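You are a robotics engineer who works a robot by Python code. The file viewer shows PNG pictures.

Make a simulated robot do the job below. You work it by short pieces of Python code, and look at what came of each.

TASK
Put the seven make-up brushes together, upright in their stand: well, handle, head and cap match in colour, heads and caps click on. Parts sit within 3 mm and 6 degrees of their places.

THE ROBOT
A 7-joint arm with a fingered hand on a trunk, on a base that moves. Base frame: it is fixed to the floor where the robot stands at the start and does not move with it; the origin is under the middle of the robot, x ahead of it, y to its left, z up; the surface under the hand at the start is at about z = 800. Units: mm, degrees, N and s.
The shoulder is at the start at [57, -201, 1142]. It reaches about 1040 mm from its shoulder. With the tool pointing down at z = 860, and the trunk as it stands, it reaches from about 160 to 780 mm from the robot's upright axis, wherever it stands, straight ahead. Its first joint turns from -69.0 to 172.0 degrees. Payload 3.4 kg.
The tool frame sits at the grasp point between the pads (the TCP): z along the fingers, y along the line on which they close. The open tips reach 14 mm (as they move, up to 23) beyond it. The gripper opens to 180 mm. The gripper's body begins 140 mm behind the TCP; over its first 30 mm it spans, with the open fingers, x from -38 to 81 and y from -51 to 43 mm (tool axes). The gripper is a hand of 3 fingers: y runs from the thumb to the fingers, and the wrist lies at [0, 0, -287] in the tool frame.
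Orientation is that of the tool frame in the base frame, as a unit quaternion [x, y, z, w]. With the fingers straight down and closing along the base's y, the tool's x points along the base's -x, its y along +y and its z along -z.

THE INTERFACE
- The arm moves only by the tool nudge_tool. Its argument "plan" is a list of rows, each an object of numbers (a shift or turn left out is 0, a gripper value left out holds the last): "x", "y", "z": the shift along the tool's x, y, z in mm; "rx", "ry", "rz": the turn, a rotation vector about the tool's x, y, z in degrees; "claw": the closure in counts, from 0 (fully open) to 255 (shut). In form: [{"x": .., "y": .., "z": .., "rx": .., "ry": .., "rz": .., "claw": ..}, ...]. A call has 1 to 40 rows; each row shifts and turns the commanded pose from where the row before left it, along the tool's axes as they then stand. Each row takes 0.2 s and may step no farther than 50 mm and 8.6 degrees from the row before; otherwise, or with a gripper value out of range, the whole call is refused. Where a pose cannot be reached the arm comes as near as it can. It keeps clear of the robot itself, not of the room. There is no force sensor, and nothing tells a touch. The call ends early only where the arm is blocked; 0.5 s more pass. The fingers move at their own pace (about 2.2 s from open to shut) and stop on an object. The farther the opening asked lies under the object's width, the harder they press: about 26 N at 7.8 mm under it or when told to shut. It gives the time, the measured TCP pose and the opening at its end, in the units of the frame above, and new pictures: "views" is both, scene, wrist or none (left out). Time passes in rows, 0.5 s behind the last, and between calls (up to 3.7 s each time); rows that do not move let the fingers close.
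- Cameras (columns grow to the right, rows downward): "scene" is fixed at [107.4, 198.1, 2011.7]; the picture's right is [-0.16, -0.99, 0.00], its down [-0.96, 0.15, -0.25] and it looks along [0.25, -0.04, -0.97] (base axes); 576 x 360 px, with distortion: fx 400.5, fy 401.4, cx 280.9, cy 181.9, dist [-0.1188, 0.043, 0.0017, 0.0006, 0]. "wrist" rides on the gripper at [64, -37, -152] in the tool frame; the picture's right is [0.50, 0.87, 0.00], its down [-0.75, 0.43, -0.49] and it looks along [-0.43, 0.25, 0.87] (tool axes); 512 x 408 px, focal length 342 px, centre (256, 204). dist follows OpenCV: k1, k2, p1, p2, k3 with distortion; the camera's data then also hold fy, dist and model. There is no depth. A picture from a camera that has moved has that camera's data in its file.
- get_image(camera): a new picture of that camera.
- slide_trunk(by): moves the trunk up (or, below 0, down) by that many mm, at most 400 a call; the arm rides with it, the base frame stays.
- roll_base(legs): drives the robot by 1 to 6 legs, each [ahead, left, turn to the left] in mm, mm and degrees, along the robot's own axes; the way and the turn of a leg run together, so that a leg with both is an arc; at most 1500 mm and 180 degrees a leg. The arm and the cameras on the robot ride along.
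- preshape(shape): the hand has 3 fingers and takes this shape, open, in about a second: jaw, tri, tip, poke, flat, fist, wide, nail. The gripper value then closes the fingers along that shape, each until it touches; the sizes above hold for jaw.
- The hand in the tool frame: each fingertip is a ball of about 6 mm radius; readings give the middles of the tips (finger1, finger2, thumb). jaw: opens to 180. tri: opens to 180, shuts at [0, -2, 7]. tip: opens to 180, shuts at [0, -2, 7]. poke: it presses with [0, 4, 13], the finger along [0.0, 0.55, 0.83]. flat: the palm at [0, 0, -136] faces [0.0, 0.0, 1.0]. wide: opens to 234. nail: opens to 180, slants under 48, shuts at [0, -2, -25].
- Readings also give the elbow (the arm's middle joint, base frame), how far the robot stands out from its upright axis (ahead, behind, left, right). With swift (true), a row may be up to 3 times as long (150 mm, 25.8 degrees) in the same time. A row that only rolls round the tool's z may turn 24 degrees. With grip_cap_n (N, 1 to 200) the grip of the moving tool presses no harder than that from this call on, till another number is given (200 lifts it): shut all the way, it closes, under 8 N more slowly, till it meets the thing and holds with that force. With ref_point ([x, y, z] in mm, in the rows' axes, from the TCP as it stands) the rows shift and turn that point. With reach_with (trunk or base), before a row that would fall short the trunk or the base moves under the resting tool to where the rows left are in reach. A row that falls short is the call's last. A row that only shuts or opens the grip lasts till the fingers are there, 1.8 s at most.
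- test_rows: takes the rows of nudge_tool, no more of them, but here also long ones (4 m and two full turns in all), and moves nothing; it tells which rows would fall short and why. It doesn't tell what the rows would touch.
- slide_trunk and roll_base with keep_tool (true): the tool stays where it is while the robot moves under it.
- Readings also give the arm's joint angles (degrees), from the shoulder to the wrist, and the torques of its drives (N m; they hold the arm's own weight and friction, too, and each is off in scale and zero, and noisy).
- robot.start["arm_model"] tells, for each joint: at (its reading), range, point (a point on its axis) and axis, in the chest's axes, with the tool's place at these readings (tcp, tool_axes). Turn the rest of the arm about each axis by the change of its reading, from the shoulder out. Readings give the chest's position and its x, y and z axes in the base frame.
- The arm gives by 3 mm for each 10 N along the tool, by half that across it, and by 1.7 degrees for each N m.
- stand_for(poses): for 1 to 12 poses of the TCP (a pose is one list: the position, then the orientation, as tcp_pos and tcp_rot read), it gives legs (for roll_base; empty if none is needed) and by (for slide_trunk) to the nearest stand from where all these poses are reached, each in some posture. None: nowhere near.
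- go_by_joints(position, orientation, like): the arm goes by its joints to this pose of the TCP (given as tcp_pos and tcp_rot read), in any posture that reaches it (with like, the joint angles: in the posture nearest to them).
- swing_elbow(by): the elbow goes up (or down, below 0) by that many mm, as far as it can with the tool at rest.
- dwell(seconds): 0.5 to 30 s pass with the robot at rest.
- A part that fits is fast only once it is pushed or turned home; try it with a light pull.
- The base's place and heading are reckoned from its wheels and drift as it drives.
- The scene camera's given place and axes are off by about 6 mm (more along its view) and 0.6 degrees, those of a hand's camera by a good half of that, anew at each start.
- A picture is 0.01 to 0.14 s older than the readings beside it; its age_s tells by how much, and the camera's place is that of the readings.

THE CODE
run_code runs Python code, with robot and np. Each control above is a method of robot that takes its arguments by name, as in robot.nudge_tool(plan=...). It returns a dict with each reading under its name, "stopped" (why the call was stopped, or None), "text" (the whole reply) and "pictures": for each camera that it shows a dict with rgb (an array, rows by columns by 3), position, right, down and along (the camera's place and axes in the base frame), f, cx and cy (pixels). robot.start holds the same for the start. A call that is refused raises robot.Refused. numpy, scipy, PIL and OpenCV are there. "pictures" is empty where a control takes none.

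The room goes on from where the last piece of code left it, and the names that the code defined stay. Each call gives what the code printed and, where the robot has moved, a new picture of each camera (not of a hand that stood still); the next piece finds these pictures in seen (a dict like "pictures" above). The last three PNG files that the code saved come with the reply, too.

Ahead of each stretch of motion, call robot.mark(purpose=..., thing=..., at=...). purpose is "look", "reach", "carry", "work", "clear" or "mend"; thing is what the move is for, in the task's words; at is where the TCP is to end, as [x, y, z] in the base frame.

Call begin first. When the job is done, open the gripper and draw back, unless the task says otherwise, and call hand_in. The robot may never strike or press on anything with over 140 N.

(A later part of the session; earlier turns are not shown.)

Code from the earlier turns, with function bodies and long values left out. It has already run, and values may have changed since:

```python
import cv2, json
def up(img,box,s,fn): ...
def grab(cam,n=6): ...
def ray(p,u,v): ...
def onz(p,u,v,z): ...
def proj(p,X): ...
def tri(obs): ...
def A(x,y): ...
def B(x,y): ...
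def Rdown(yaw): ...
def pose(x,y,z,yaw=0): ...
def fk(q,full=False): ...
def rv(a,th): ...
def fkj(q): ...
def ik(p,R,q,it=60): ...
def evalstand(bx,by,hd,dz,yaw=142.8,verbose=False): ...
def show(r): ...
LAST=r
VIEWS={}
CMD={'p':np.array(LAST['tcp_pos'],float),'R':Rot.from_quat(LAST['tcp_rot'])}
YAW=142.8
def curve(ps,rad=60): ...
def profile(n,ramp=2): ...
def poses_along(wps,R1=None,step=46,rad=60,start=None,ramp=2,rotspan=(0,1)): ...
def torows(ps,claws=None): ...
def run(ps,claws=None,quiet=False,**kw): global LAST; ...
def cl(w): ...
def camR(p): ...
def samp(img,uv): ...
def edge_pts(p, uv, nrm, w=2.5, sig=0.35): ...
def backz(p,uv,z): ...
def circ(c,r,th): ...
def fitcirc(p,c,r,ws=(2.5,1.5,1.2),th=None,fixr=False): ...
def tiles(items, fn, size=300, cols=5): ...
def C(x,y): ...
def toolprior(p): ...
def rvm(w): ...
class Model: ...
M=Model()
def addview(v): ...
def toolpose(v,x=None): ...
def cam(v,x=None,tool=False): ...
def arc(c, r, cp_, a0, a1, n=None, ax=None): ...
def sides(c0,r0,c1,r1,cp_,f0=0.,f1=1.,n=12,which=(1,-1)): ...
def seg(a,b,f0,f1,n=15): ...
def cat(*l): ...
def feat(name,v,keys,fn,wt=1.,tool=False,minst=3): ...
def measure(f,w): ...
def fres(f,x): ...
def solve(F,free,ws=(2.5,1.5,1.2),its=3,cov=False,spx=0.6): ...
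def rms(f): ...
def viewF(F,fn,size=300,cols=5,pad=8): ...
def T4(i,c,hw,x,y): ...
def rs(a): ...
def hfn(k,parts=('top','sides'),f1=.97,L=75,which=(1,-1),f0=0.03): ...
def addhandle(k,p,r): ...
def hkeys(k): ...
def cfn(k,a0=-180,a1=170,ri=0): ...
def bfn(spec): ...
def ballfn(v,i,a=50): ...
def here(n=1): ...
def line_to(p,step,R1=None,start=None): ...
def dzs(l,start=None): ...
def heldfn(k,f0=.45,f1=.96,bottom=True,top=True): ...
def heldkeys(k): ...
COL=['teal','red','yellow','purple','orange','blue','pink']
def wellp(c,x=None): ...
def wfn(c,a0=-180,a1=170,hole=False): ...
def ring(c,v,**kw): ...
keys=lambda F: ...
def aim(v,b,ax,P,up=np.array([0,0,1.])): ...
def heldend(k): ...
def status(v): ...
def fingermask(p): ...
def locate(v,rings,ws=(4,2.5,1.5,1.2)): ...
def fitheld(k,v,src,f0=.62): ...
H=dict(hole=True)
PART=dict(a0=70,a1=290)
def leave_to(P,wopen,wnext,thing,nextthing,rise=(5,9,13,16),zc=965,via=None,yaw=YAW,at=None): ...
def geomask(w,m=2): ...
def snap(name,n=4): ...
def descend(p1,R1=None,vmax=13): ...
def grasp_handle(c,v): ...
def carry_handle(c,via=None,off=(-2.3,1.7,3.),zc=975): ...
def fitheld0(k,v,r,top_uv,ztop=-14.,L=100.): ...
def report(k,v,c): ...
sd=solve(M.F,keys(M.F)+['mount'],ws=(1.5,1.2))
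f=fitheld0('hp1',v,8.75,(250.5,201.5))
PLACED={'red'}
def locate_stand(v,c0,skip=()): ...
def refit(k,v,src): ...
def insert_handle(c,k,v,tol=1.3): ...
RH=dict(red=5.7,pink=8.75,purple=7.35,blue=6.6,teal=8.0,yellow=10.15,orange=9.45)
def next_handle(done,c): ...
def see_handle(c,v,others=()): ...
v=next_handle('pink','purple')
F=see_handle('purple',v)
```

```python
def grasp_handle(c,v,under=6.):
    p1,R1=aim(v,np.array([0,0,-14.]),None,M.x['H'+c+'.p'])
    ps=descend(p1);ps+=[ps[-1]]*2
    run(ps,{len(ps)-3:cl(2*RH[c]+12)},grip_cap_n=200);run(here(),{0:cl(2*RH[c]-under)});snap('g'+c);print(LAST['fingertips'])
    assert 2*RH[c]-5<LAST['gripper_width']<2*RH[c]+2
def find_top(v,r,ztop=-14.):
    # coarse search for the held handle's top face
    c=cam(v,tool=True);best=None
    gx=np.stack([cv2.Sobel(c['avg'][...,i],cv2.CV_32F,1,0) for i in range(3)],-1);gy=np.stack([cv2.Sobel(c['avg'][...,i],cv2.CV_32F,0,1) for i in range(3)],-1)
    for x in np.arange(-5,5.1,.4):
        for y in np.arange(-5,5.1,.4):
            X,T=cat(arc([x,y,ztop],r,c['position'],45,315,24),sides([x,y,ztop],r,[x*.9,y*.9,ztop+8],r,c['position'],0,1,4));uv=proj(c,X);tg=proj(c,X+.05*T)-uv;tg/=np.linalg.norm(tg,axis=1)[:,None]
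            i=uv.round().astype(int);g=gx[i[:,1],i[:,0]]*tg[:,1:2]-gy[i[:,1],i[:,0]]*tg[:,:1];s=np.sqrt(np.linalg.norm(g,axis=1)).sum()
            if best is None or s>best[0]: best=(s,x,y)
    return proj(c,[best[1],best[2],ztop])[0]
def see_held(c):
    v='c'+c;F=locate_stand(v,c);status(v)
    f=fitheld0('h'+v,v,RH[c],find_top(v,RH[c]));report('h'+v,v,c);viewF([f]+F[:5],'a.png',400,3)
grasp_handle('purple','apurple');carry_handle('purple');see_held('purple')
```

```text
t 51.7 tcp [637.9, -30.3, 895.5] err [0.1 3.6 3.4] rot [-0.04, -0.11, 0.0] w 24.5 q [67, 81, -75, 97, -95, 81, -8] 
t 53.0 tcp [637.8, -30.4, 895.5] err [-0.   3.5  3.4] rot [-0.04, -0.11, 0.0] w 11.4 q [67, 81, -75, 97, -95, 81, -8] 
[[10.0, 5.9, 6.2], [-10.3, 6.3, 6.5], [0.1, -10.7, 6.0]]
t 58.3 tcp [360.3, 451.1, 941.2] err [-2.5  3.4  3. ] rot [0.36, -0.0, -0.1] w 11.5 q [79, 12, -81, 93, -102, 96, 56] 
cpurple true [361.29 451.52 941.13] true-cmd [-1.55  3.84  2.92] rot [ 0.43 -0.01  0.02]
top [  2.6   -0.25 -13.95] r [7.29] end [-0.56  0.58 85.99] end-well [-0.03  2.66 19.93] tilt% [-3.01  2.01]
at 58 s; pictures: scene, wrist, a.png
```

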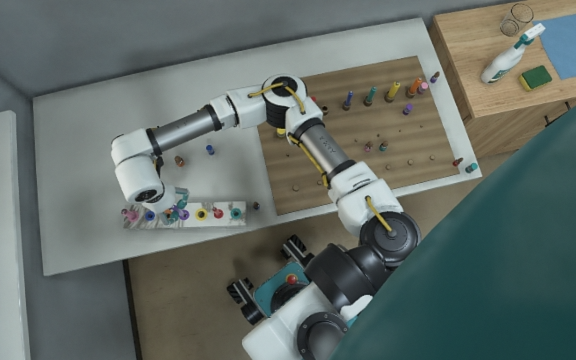

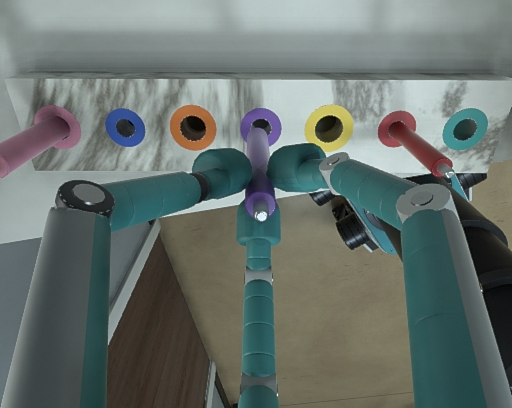

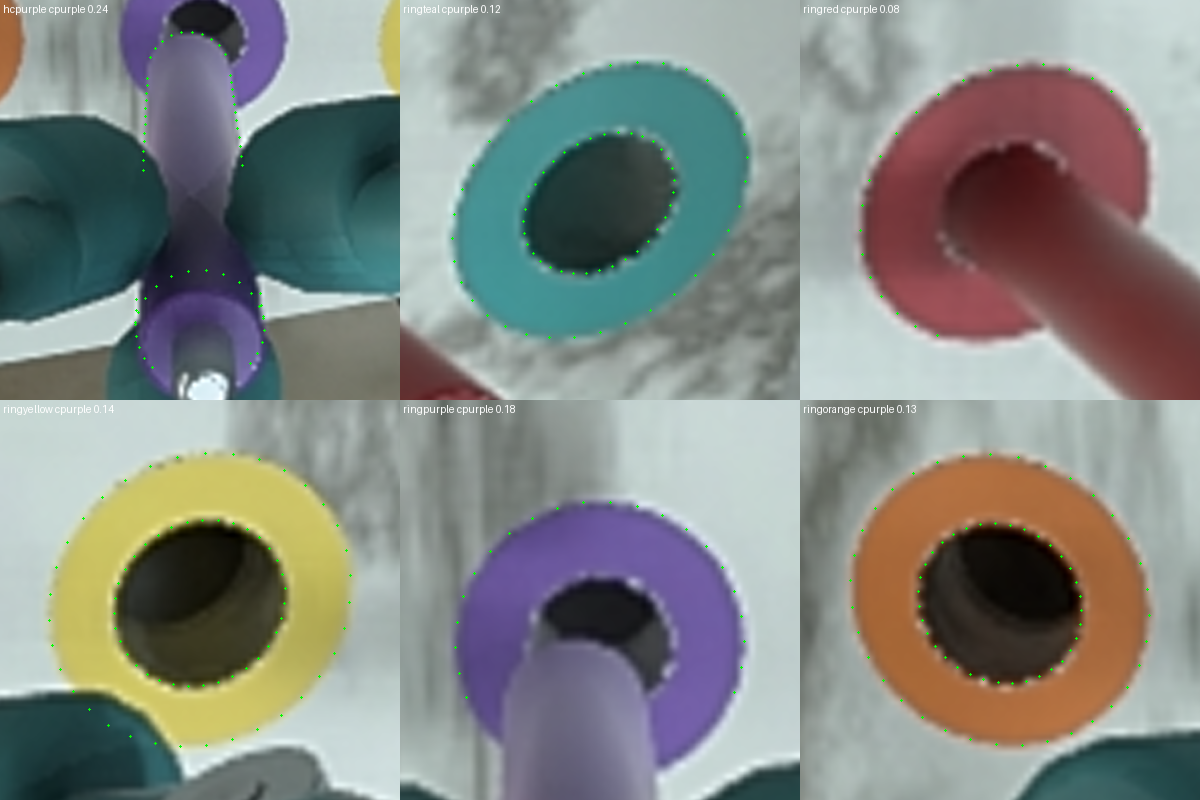

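```python
def grip_z(c):
    t,R=toolpose('g'+c);return t[2]-906.8
def see_held(c,uv=None):
    v='c'+c;F=locate_stand(v,c);status(v);z=grip_z(c)
    f=fitheld0('h'+v,v,RH[c],uv if uv is not None else find_top(v,RH[c],z),z);report('h'+v,v,c);viewF([f],'a.png',700,1)
def find_top(v,r,ztop=-14.):
    c=cam(v,tool=True);best=None
    gx=np.stack([cv2.Sobel(c['avg'][...,i],cv2.CV_32F,1,0) for i in range(3)],-1);gy=np.stack([cv2.Sobel(c['avg'][...,i],cv2.CV_32F,0,1) for i in range(3)],-1)
    for x in np.arange(-4,4.1,.3):
        for y in np.arange(-4.5,4.6,.3):
            X,T=cat(arc([x,y,ztop],r,c['position'],40,320,30),arc([x,y,ztop],r,c['position'],130,230,16));uv=proj(c,X);tg=proj(c,X+.05*T)-uv;tg/=np.linalg.norm(tg,axis=1)[:,None]
            i=uv.round().astype(int);g=gx[i[:,1],i[:,0]]*tg[:,1:2]-gy[i[:,1],i[:,0]]*tg[:,:1];s=np.sqrt(np.linalg.norm(g,axis=1)).sum()
            if best is None or s>best[0]: best=(s,x,y)
    return proj(c,[best[1],best[2],ztop])[0]
print(grip_z('purple'));see_held('purple')
for v in VIEWS:
    if 'cmd' in VIEWS[v]: status(v)
```

```text
-11.823119315633107
cpurple true [361.29 451.52 941.13] true-cmd [-1.55  3.84  2.92] rot [ 0.43 -0.01  0.02]
top [ -0.51   1.5  -11.75] r [7.3] end [-1.05  0.86 88.25] end-well [-0.6   2.75 17.67] tilt% [-0.04  1.59]
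v4 true [625.76 118.48 892.3 ] true-cmd [-0.7   2.18  1.47] rot [0.07 0.22 0.03]
v5 true [346.35 347.08 952.28] true-cmd [-1.41  2.17  4.08] rot [0.12 0.28 0.03]
v6 true [347.5  346.26 922.65] true-cmd [-2.73  0.86  2.88] rot [ 0.13 -0.16  0.02]
v7 true [349.3  348.81 922.66] true-cmd [-2.24  1.76  3.27] rot [ 0.09 -0.15  0.05]
v8 true [349.01 348.63 894.35] true-cmd [-2.34  2.07  2.46] rot [ 0.08 -0.2   0.02]
v9 true [348.35 348.58 936.75] true-cmd [-2.99  2.03  1.87] rot [ 0.17 -0.18  0.03]
v10 true [629.7   42.34 944.85] true-cmd [-0.94  1.4   1.85] rot [ 0.18  0.21 -0.01]
gpink true [631.04  44.01 893.54] true-cmd [-0.41  2.08  2.4 ] rot [ 0.03  0.08 -0.03]
cpink true [380.62 604.77 940.52] true-cmd [-1.8   1.88  2.37] rot [0.09 0.09 0.05]
ipink0 true [377.54 602.28 923.91] true-cmd [-2.12  2.5   2.66] rot [-0.11 -0.05  0.07]
ipink1 true [376.53 601.71 922.97] true-cmd [-2.09  1.79  2.55] rot [-0.07 -0.17  0.02]
epink true [375.3  602.85 896.06] true-cmd [-2.58  2.51  3.21] rot [-0.13 -0.13  0.03]
rpink true [374.56 604.25 939.81] true-cmd [-3.32  3.91  3.97] rot [-0.1  -0.08  0.02]
apurple true [633.84 -31.42 943.35] true-cmd [-2.5   1.92  0.35] rot [-0.01 -0.03  0.01]
gpurple true [638.07 -30.4  894.98] true-cmd [0.23 3.51 2.83] rot [ 0.05 -0.04  0.01]
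cpurple true [361.29 451.52 941.13] true-cmd [-1.55  3.84  2.92] rot [ 0.43 -0.01  0.02]
at 58 s; pictures: a.png
```

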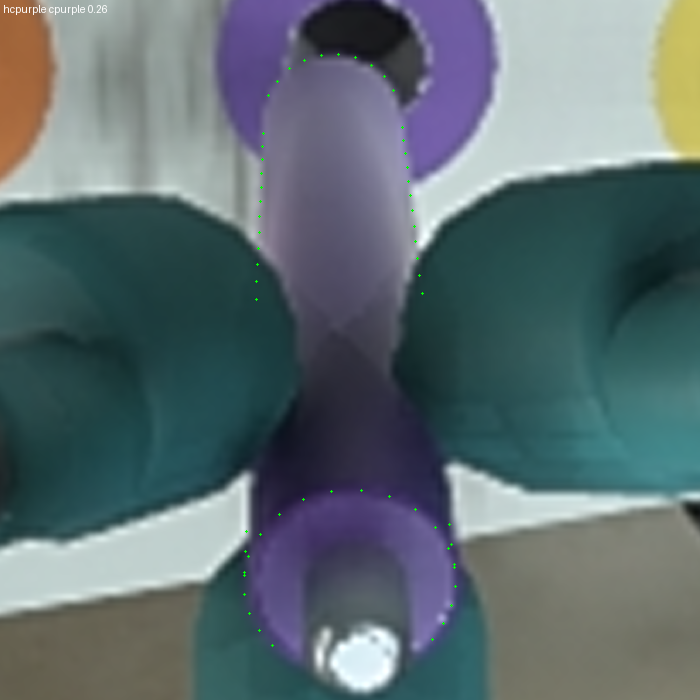

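```python
OFFM=np.array([-1.9,2.2,2.7])
_aim=aim
def aim(v,b,ax,P,keep=.5):
    p,R=_aim(v,b,ax,P);t,_=toolpose(v);off=t-VIEWS[v]['cmd'][0]
    return p+(1-keep)*(off-OFFM),R
insert_handle('purple','hcpurple','cpurple')
```

```text
t 59.2 tcp [360.7, 450.6, 926.2] err [-2.9  3.4  3.1] rot [0.0, -0.16, 0.01] w 11.4 q [78, 12, -82, 92, -103, 96, 55] 
end-well [0.43 0.03 2.32]
t 61.4 tcp [362.2, 449.5, 897.6] err [-1.   2.4  2.5] rot [0.0, -0.16, 0.01] w 11.0 q [76, 12, -84, 91, -105, 94, 54] 
top in hand [ -0.35   1.68 -11.74] top-well [ 0.55  0.4  73.94]
at 61 s; pictures: scene, wrist, a.png
```

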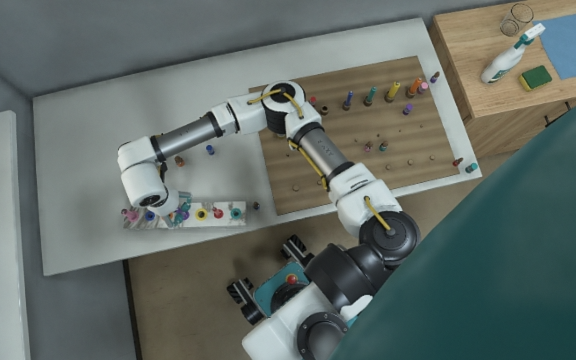

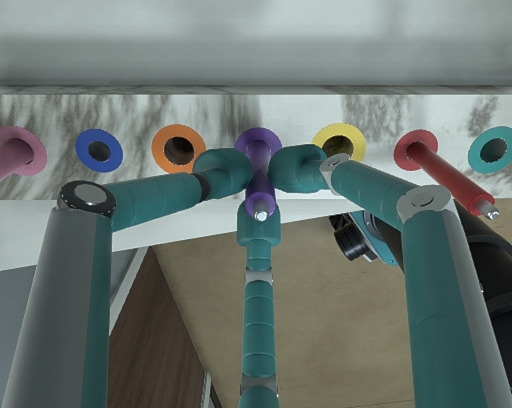

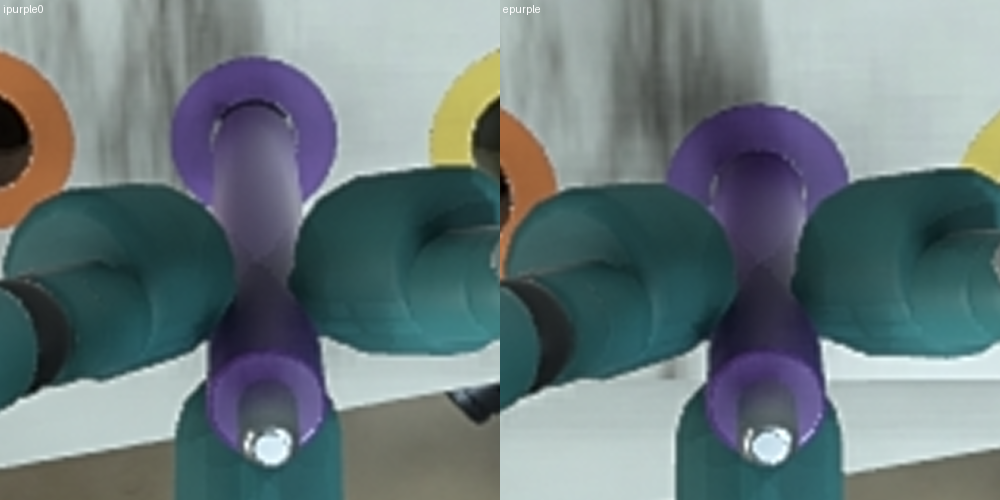

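```python
def next_handle(done,c):
    PLACED.add(done)
    ps,ps2=leave_to(np.r_[M.x['H'+c+'.p'][:2],945]-OFFM,0,0,done+' handle',c+' handle',zc=970)
    run(ps,{0:cl(2*RH[done]+20)});snap('r'+done)
    robot.mark(purpose='reach',thing=c+' handle',at=np.r_[M.x['H'+c+'.p'][:2],893].round().tolist())
    run(ps2,{2:cl(2*RH[c]+26)});v='a'+c;snap(v);return v
def carry_handle(c,zc=975,pre=[]):
    tg=wellp(c)+[0,0,87+20]-OFFM
    via=pre+[np.r_[tg[0]+95,tg[1]-35,zc]]
    ps=dzs([4,7,9,11]);ps+=poses_along([np.r_[CMD['p'][:2],zc]]+via+[np.r_[tg[:2],zc-8],tg],Rdown(YAW),start=ps[-1],rad=[45]+[90]*len(via)+[30])
    t=robot.test_rows(plan=torows(ps))['text']
    if not t.startswith('every row'): print(t);raise RuntimeError('reach')
    robot.mark(purpose='carry',thing=c+' handle',at=(wellp(c)+[0,0,60]).round().tolist())
    run(ps);snap('c'+c)
v=next_handle('purple','blue');F=see_handle('blue',v);viewF(F,'b.png',400,2)
t,R=toolpose(v);assert np.hypot(*(R.T@(M.x['Hblue.p']-t))[:2])<4 and rms(F[0])<.4
grasp_handle('blue',v);carry_handle('blue');see_held('blue')
```

```text
t 64.0 tcp [359.0, 449.8, 939.8] err [-4.2  2.7  1.7] rot [0.11, -0.19, 0.01] w 34.2 q [79, 11, -82, 92, -102, 97, 56] 
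t 68.2 tcp [639.1, -107.7, 945.9] err [-3.5  1.1  3.6] rot [0.07, -0.15, 0.0] w 38.9 q [69, 90, -73, 96, -91, 85, -17] 
ablue true [ 639.93 -106.51  944.77] true-cmd [-2.71  2.26  2.47] rot [-0.02 -0.07 -0.  ]
Hblue [ 640.72 -106.62  907.08] [6.49 6.7 ] in tool [ 0.65 -0.37 37.69]
t 70.1 tcp [639.9, -105.7, 893.3] err [-3.1  3.2  2.8] rot [0.07, -0.15, 0.0] w 25.3 q [64, 88, -75, 94, -92, 78, -17] 
t 71.7 tcp [639.9, -105.8, 893.3] err [-3.1  3.1  2.8] rot [-0.0, -0.0, 0.0] w 13.5 q [64, 88, -75, 94, -92, 78, -17] 
[[8.8, 5.4, 5.9], [-9.7, 5.9, 6.4], [0.1, -8.9, 5.3]]
t 77.9 tcp [372.1, 552.4, 943.0] err [-3.3  1.9  3.5] rot [0.22, -0.07, 0.0] w 13.5 q [81, -1, -81, 71, -103, 95, 47] 
cblue true [371.99 552.48 941.57] true-cmd [-3.38  2.02  2.06] rot [ 0.32 -0.09  0.03]
top [ -2.27  -0.68 -14.08] r [6.75] end [-1.04 -1.   85.91] end-well [-1.56  1.72 20.46] tilt% [1.34 0.07]
at 78 s; pictures: scene, wrist, b.png, a.png
```

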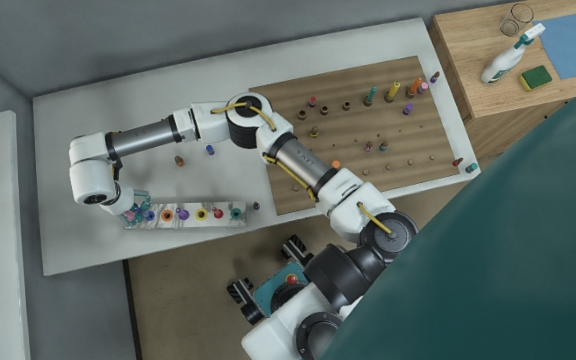

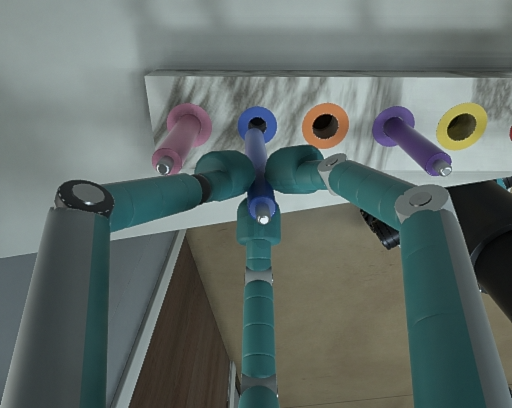

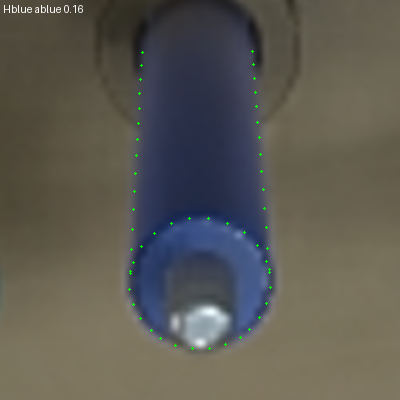

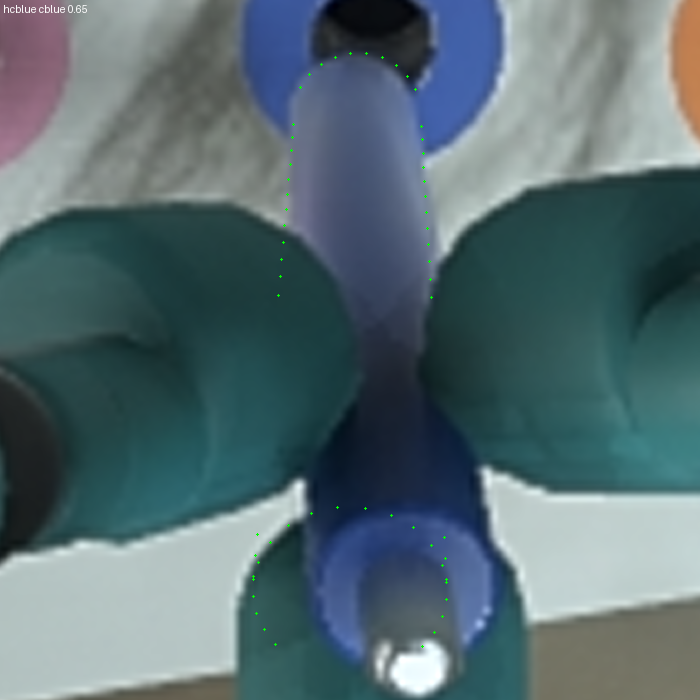

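```python
def chroma(a): 
    a=a+8.;return a/a.sum(-1,keepdims=True)
def find_top(v,r,ztop=-14.):
    c=cam(v,tool=True);best=None;ch=chroma(c['avg']).astype(np.float32)
    ref=np.median(ch[186:192,254:263].reshape(-1,3),0)
    gx=np.stack([cv2.Sobel(c['avg'][...,i],cv2.CV_32F,1,0) for i in range(3)],-1);gy=np.stack([cv2.Sobel(c['avg'][...,i],cv2.CV_32F,0,1) for i in range(3)],-1)
    hue=np.arctan2(ch[...,0]-ch[...,1],(ch[...,0]+ch[...,1]-2*ch[...,2])/np.sqrt(3));h0=np.arctan2(ref[0]-ref[1],(ref[0]+ref[1]-2*ref[2])/np.sqrt(3))
    sat=np.linalg.norm(ch-1/3,axis=2);sim=np.exp(-(np.angle(np.exp(1j*(hue-h0)))/.4)**2)*np.minimum(1,sat/.05)
    for x in np.arange(-4,4.1,.3):
        for y in np.arange(-4.5,4.6,.3):
            X,T=cat(arc([x,y,ztop],r,c['position'],40,320,30),arc([x,y,ztop],r,c['position'],130,230,16));uv=proj(c,X);tg=proj(c,X+.05*T)-uv;tg/=np.linalg.norm(tg,axis=1)[:,None]
            i=uv.round().astype(int);g=gx[i[:,1],i[:,0]]*tg[:,1:2]-gy[i[:,1],i[:,0]]*tg[:,:1];s=np.sqrt(np.linalg.norm(g,axis=1)).mean()/8
            i=proj(c,arc([x,y,ztop],r-.8,c['position'],45,315,30)[0]).round().astype(int);s+=2*sim[i[:,1],i[:,0]].mean()
            i=proj(c,cat(arc([x,y,ztop],r+.9,c['position'],20,100,10),arc([x,y,ztop],r+.9,c['position'],-100,-20,10))[0]).round().astype(int);s-=1.5*sim[i[:,1],i[:,0]].mean()
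            if best is None or s>best[0]: best=(s,x,y)
    return proj(c,[best[1],best[2],ztop])[0]
see_held('blue')
```

```text
cblue true [371.99 552.48 941.57] true-cmd [-3.38  2.02  2.06] rot [ 0.32 -0.09  0.03]
top [  0.04   2.77 -13.94] r [6.6] end [-1.32 -1.76 85.94] end-well [-1.32  2.5  20.43] tilt% [1.82 4.99]
at 78 s; pictures: a.png
```

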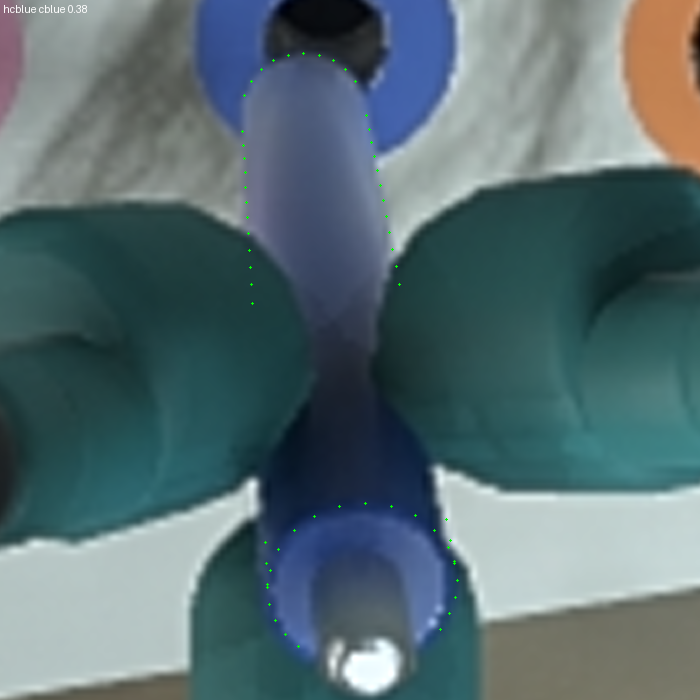

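```python
insert_handle('blue','hcblue','cblue')
```

```text
t 79.3 tcp [374.1, 553.3, 924.1] err [-3.4  1.1  2.8] rot [0.33, 0.05, -0.04] w 12.4 q [80, -3, -82, 65, -102, 95, 44] 
end-well [-0.13  0.36  1.99]
t 81.4 tcp [375.6, 555.2, 895.5] err [-2.   3.3  1.9] rot [0.33, 0.05, -0.04] w 12.5 q [78, -4, -84, 64, -104, 93, 43] 
top in hand [  0.09   2.23 -13.87] top-well [ 0.93  1.5  73.97]
at 81 s; pictures: scene, wrist, a.png
```

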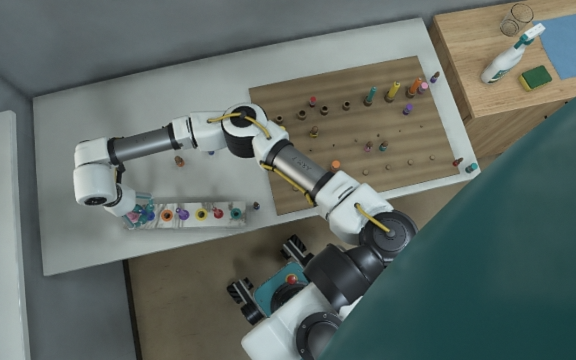

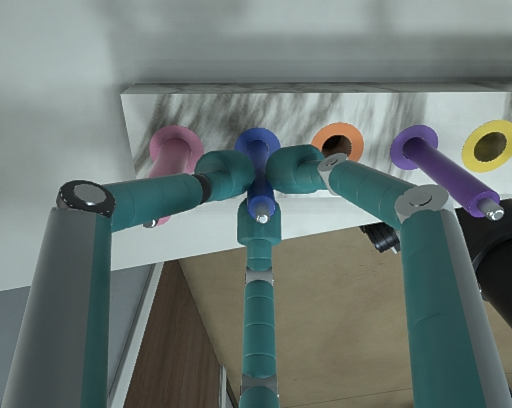

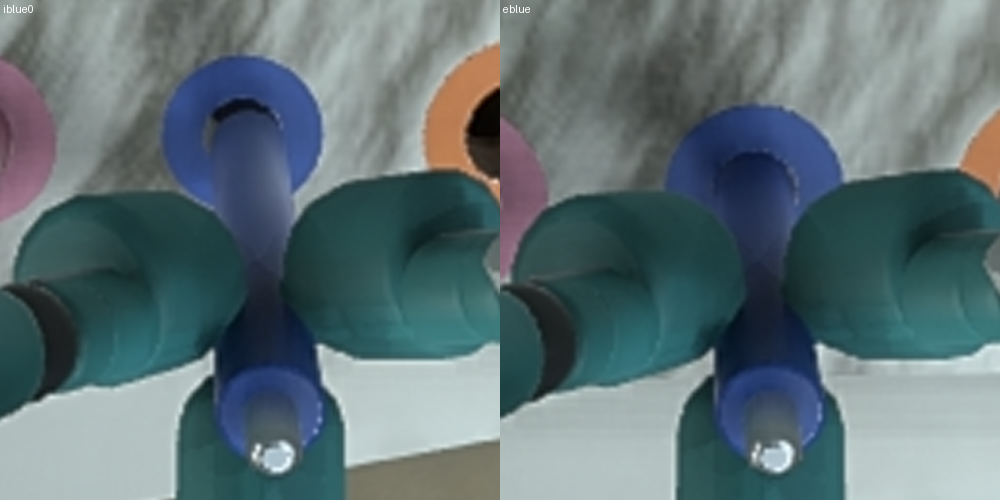

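```python
v=next_handle('blue','teal');F=see_handle('teal',v);viewF(F,'b.png',400,2)
t,R=toolpose(v);assert np.hypot(*(R.T@(M.x['Hteal.p']-t))[:2])<4 and rms(F[0])<.4
grasp_handle('teal',v);carry_handle('teal');see_held('teal')
up(VIEWS['ateal']['rgb'],(0,0,512,408),2,'c.png')
```

```text
t 83.7 tcp [374.3, 553.6, 938.9] err [-3.3  1.7  2.3] rot [0.33, 0.05, 0.11] w 33.5 q [82, -3, -82, 66, -101, 96, 44] 
t 88.8 tcp [644.8, -182.2, 945.5] err [-3.   1.4  3.2] rot [-0.15, -0.07, 0.11] w 43.5 q [69, 96, -75, 91, -88, 83, -28] 
ateal true [ 645.76 -180.99  944.29] true-cmd [-2.04  2.65  1.99] rot [-0.11 -0.08  0.07]
Hteal [ 645.54 -181.29  907.26] [7.85 8.  ] in tool [-0.08  0.35 37.03]
t 90.7 tcp [645.7, -180.6, 894.0] err [-1.8  3.1  3.1] rot [-0.15, -0.07, 0.11] w 28.5 q [65, 94, -78, 90, -88, 75, -28] 
t 92.0 tcp [645.7, -180.7, 894.0] err [-1.8  3.   3.1] rot [-0.15, -0.07, 0.11] w 13.9 q [65, 94, -78, 90, -88, 75, -28] 
[[10.3, 7.2, 5.9], [-10.0, 6.3, 6.7], [-0.1, -10.8, 5.6]]
t 97.2 tcp [340.8, 293.5, 944.4] err [-2.2  1.2  4.9] rot [0.36, -0.0, 0.0] w 13.8 q [76, 32, -80, 121, -100, 98, 64] 
cteal true [341.43 294.13 943.77] true-cmd [-1.62  1.87  4.27] rot [0.39 0.07 0.05]
top [ -0.32   1.11 -13.48] r [7.96] end [-0.41 -0.3  86.51] end-well [ 0.03  0.73 22.06] tilt% [0.66 1.85]
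at 97 s; pictures: scene, wrist, b.png, a.png, c.png
```

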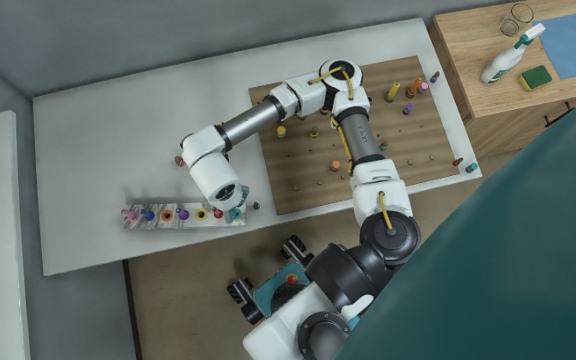

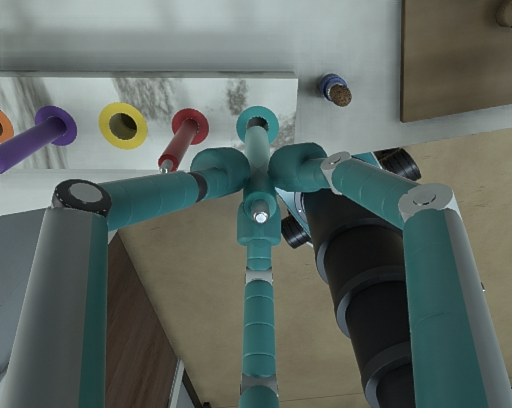

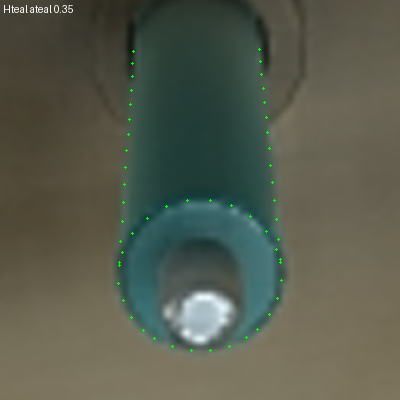

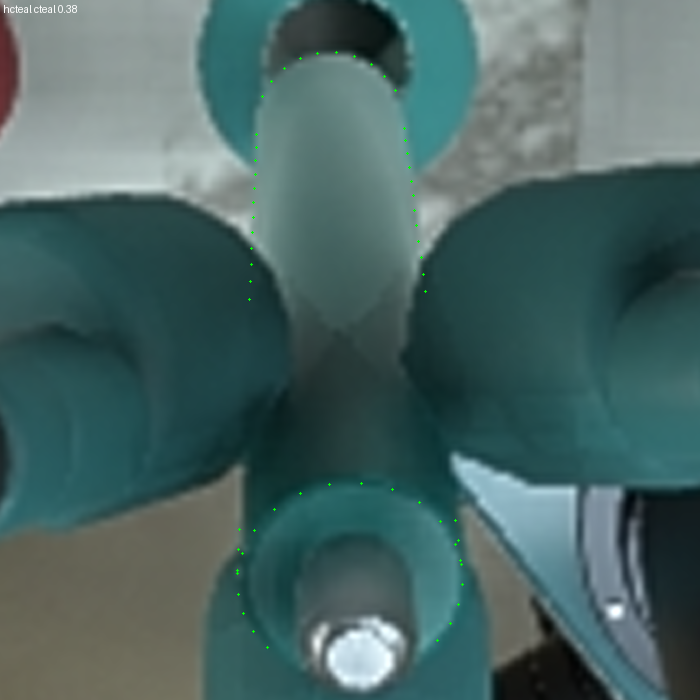

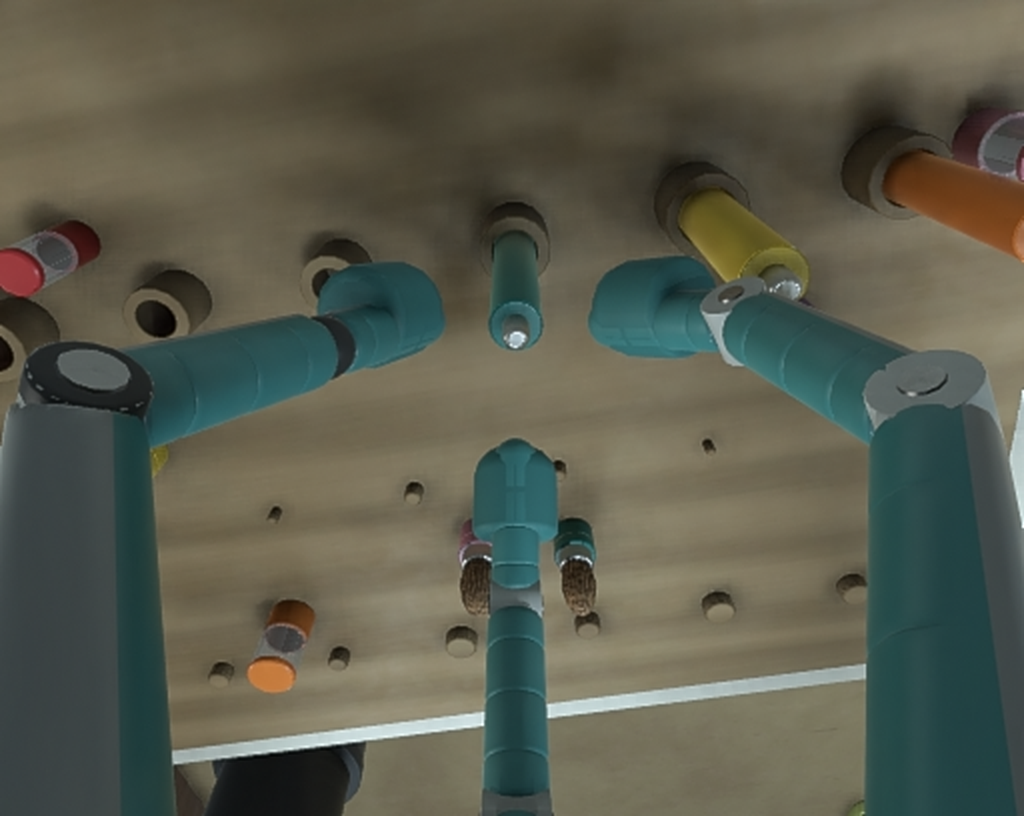

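```python
insert_handle('teal','hcteal','cteal')
addhandle('Hyellow',[650.7,-256,907],10.15);addhandle('Horange',[655.9,-330.7,907],9.45)
F=[]
for k in('Hyellow','Horange'):
    M.add(k+'.a',[0,0],.3);M.add(k+'.p',M.x[k+'.p'],[2,2,.4]);M.add(k+'.r',M.x[k+'.r'],.3);g=feat(k,'ateal',hkeys(k),hfn(k));solve([g],hkeys(k),ws=(3,2,1.5));F.append(g);print(M.x[k+'.p'],M.x[k+'.r'])
viewF(F,'b.png',400,2)
```

```text
t 98.5 tcp [342.4, 296.3, 924.0] err [-1.3  3.3  3.3] rot [0.3, -0.13, -0.1] w 13.4 q [75, 31, -82, 120, -102, 97, 63] 
end-well [0.4  0.91 2.44]
t 100.3 tcp [340.9, 294.1, 896.8] err [-2.5  1.9  4.2] rot [0.3, -0.13, -0.1] w 13.4 q [72, 32, -83, 119, -105, 95, 62] 
top in hand [  0.16   0.91 -13.31] top-well [ 0.18 -0.86 74.53]
[ 650.66 -256.07  906.99] [ 9.91 10.31]
[ 655.77 -331.02  907.  ] [9.25 9.51]
at 100 s; pictures: scene, wrist, a.png, b.png
```

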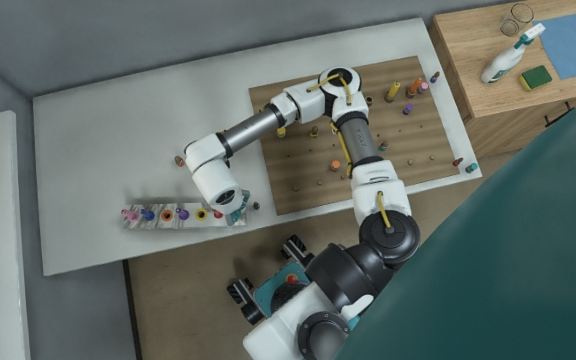

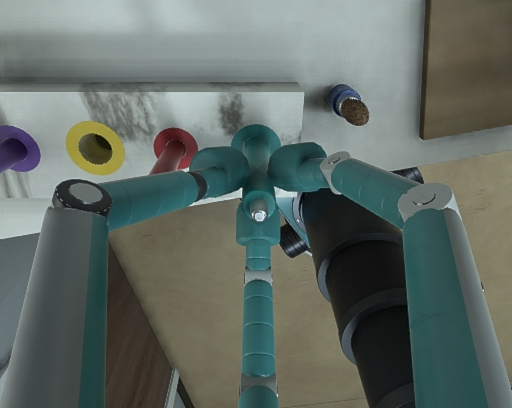

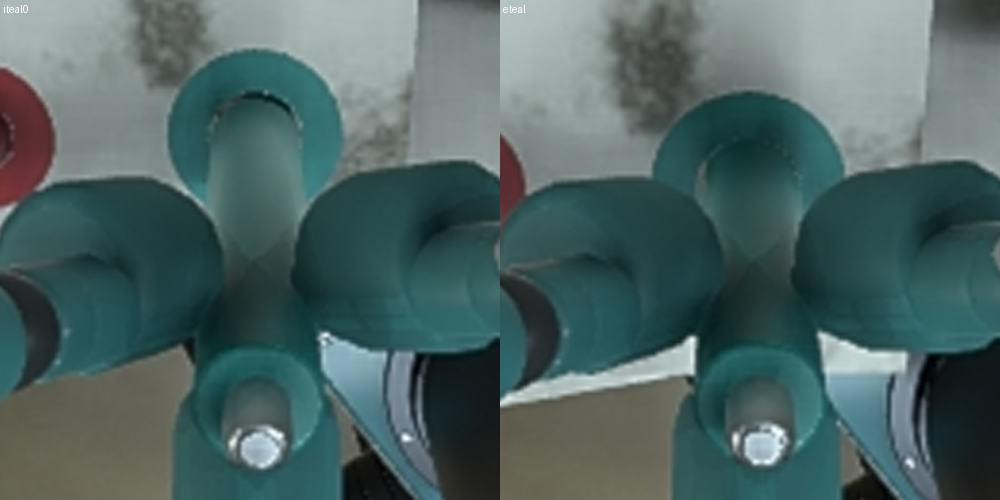

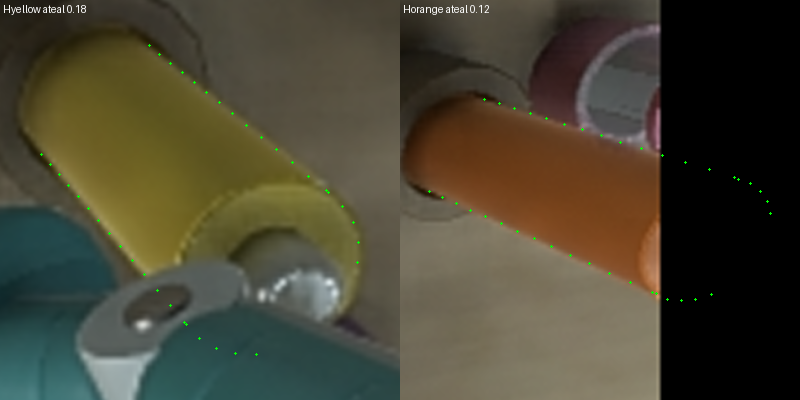

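```python
v=next_handle('teal','yellow');F=see_handle('yellow',v);viewF(F,'b.png',400,2)
t,R=toolpose(v);assert np.hypot(*(R.T@(M.x['Hyellow.p']-t))[:2])<4 and rms(F[0])<.45
grasp_handle('yellow',v);carry_handle('yellow');see_held('yellow')
up(VIEWS['ayellow']['rgb'],(0,0,512,408),2,'c.png')
```

```text
t 102.7 tcp [341.2, 294.3, 939.0] err [-2.2  2.1  3.4] rot [0.12, 0.06, 0.0] w 37.4 q [76, 31, -80, 120, -100, 99, 63] 
t 107.0 tcp [652.4, -258.2, 945.7] err [-0.2  0.1  3.4] rot [-0.07, 0.15, 0.11] w 48.6 q [70, 99, -78, 83, -86, 81, -40] 
ayellow true [ 652.86 -257.57  945.  ] true-cmd [0.3 0.7 2.7] rot [-0.04  0.17  0.15]
Hyellow [ 650.44 -256.3   906.95] [ 9.8  10.36] in tool [-2.63  0.36 38.05]
t 109.2 tcp [648.9, -255.3, 891.7] err [-2.3  2.5  1.4] rot [-0.07, 0.15, 0.11] w 30.8 q [66, 98, -82, 82, -84, 73, -40] 
t 110.6 tcp [649.0, -255.4, 891.6] err [-2.2  2.4  1.3] rot [-0.07, 0.15, 0.11] w 18.1 q [66, 98, -82, 82, -84, 73, -40] 
[[13.4, 6.7, 5.6], [-12.3, 6.9, 5.8], [-0.5, -12.1, 5.8]]
t 116.8 tcp [354.4, 397.1, 944.1] err [-1.6  1.6  4.6] rot [0.47, 0.32, 0.11] w 18.1 q [78, 19, -80, 104, -102, 98, 59] 
cyellow true [354.67 396.9  943.46] true-cmd [-1.31  1.36  3.96] rot [0.44 0.38 0.2 ]
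top [ -0.3    2.79 -14.88] r [10.1] end [ 0.56 -0.01 85.07] end-well [ 0.47 -0.52 23.18] tilt% [1.7  2.49]
at 117 s; pictures: scene, wrist, b.png, a.png, c.png
```

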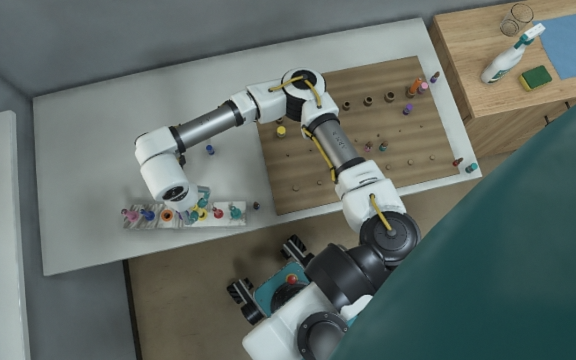

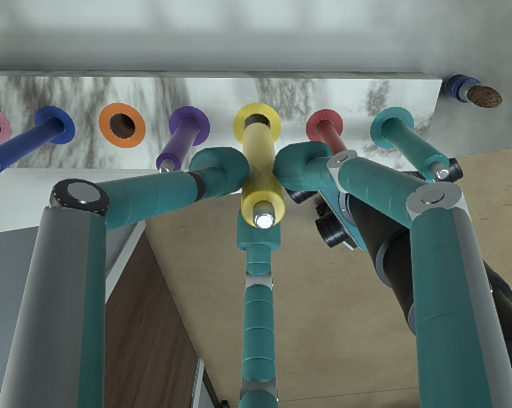

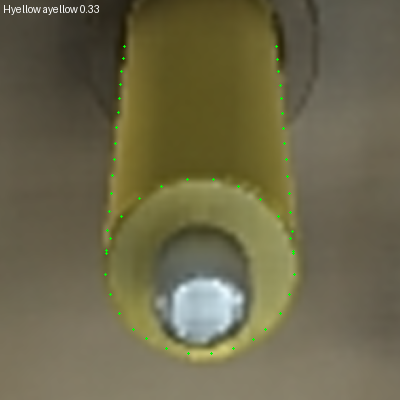

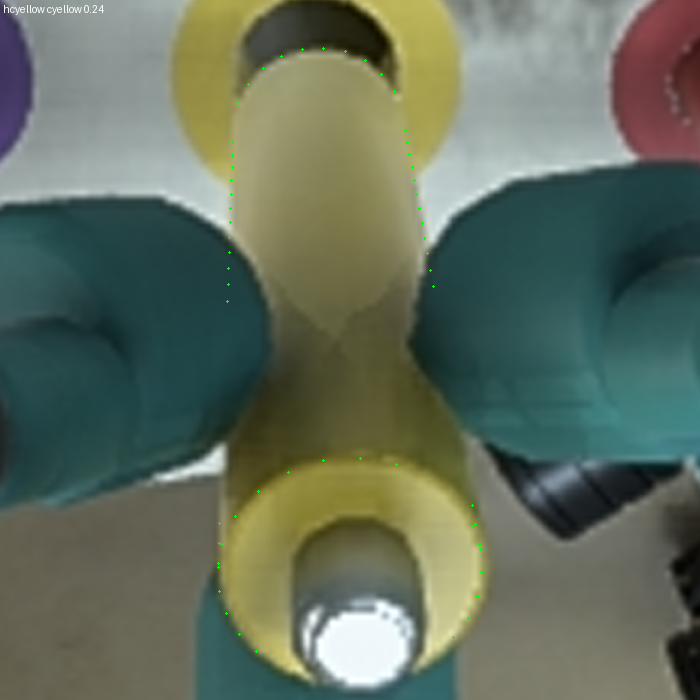

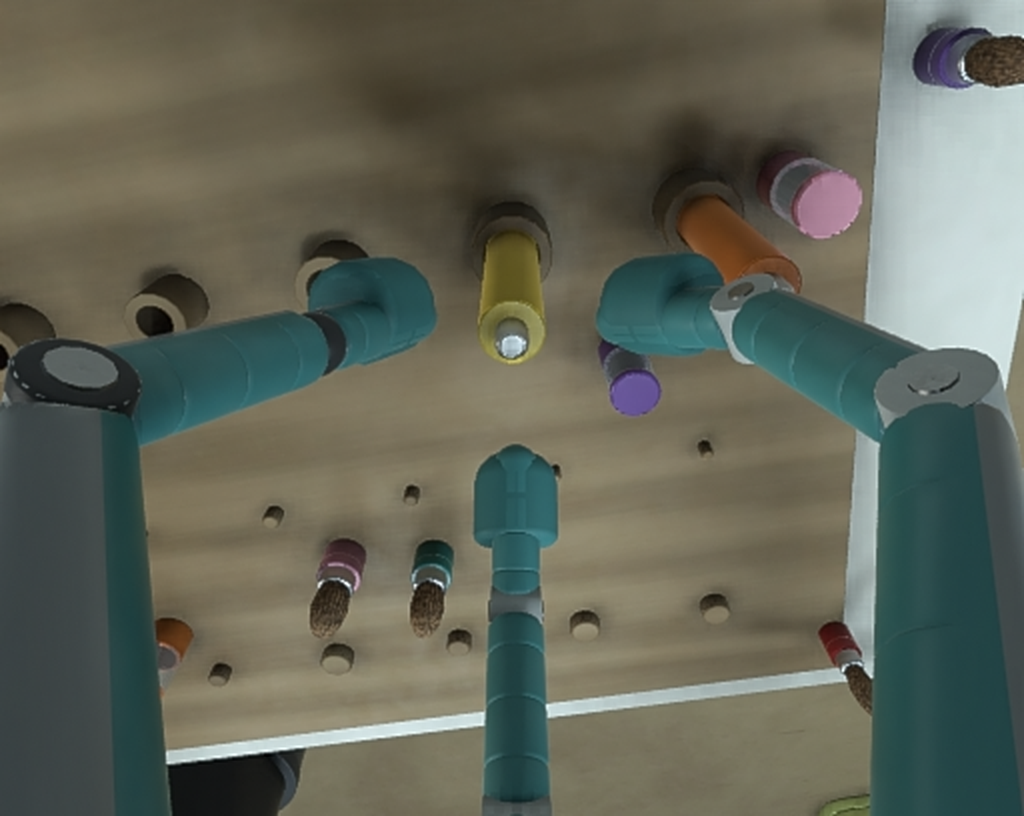

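```python
insert_handle('yellow','hcyellow','cyellow')
```

```text
t 118.0 tcp [356.3, 398.6, 923.4] err [-0.9  0.8  4. ] rot [0.31, 0.01, 0.11] w 18.1 q [76, 18, -82, 101, -102, 97, 58] 
end-well [ 0.74 -0.15  3.31]
t 120.1 tcp [353.8, 400.8, 894.0] err [-2.9  2.9  3.6] rot [0.31, 0.01, 0.11] w 18.3 q [74, 18, -83, 100, -105, 95, 57] 
top in hand [  0.49   2.07 -15.06] top-well [ 0.37  1.34 74.12]
at 120 s; pictures: scene, wrist, a.png
```

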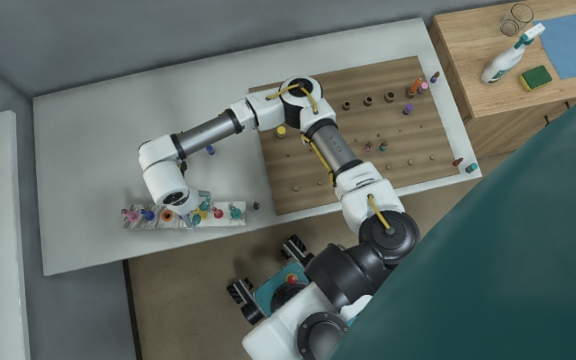

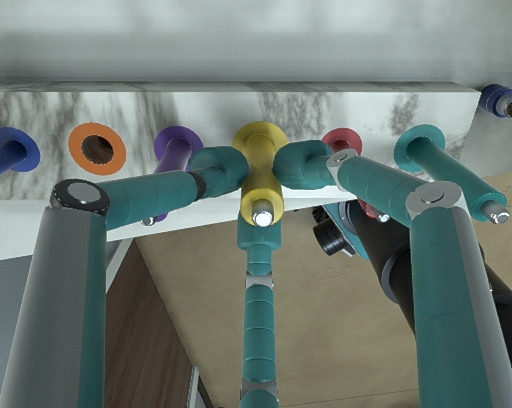

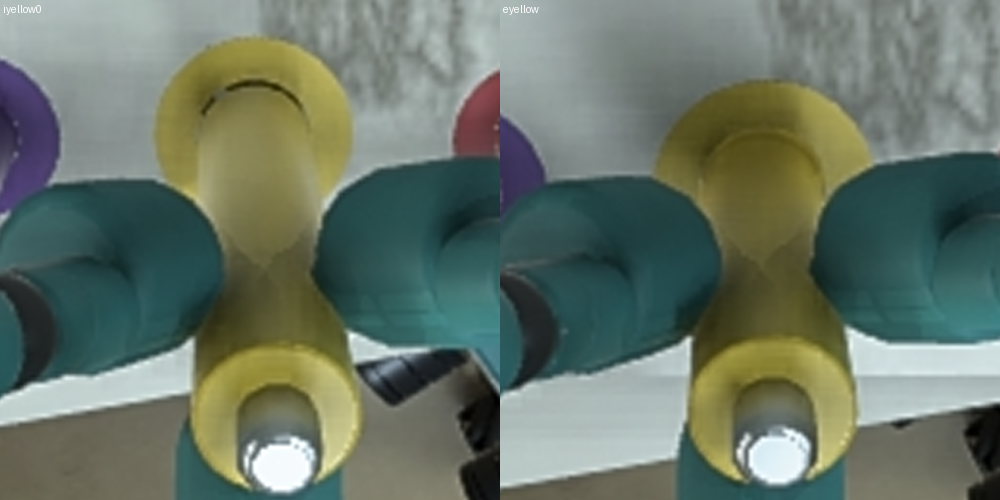

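```python
v=next_handle('yellow','orange');F=see_handle('orange',v);viewF(F,'b.png',400,2)
t,R=toolpose(v);assert np.hypot(*(R.T@(M.x['Horange.p']-t))[:2])<4.5 and rms(F[0])<.45
grasp_handle('orange',v);carry_handle('orange');see_held('orange')
up(VIEWS['aorange']['rgb'],(0,0,512,408),2,'c.png')
```

```text
t 122.4 tcp [354.9, 399.1, 937.2] err [-1.8  1.2  3.8] rot [0.31, 0.01, 0.11] w 39.8 q [77, 18, -81, 101, -101, 98, 58] 
t 127.3 tcp [655.8, -331.6, 942.5] err [-1.9  1.6  0.2] rot [0.11, -0.04, 0.22] w 42.1 q [68, 102, -79, 74, -82, 80, -52] 
aorange true [ 656.77 -331.45  941.51] true-cmd [-0.9   1.77 -0.79] rot [0.14 0.01 0.19]
Horange [ 655.88 -330.65  907.04] [9.13 9.51] in tool [-1.14 -0.04 34.47]
t 128.9 tcp [656.2, -332.2, 894.1] err [-1.1  0.4  2. ] rot [0.11, -0.04, 0.22] w 29.3 q [65, 100, -84, 73, -80, 72, -52] 
t 130.1 tcp [656.2, -332.4, 894.2] err [-1.1  0.2  2.1] rot [0.11, -0.04, 0.22] w 17.1 q [65, 100, -84, 73, -80, 72, -52] 
[[11.2, 7.2, 6.7], [-11.9, 7.1, 6.4], [-0.2, -12.2, 5.9]]
t 136.7 tcp [365.9, 501.0, 946.6] err [-3.   2.2  7.1] rot [0.54, 0.18, 0.22] w 17.5 q [80, 6, -80, 83, -103, 96, 51] 
corange true [367.07 501.43 945.13] true-cmd [-1.83  2.61  5.62] rot [0.58 0.1  0.22]
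top [ -1.1    2.3  -13.66] r [9.47] end [-0.89 -0.52 86.3 ] end-well [-0.48  2.25 23.64] tilt% [1.7  3.15]
at 137 s; pictures: scene, wrist, b.png, a.png, c.png
```

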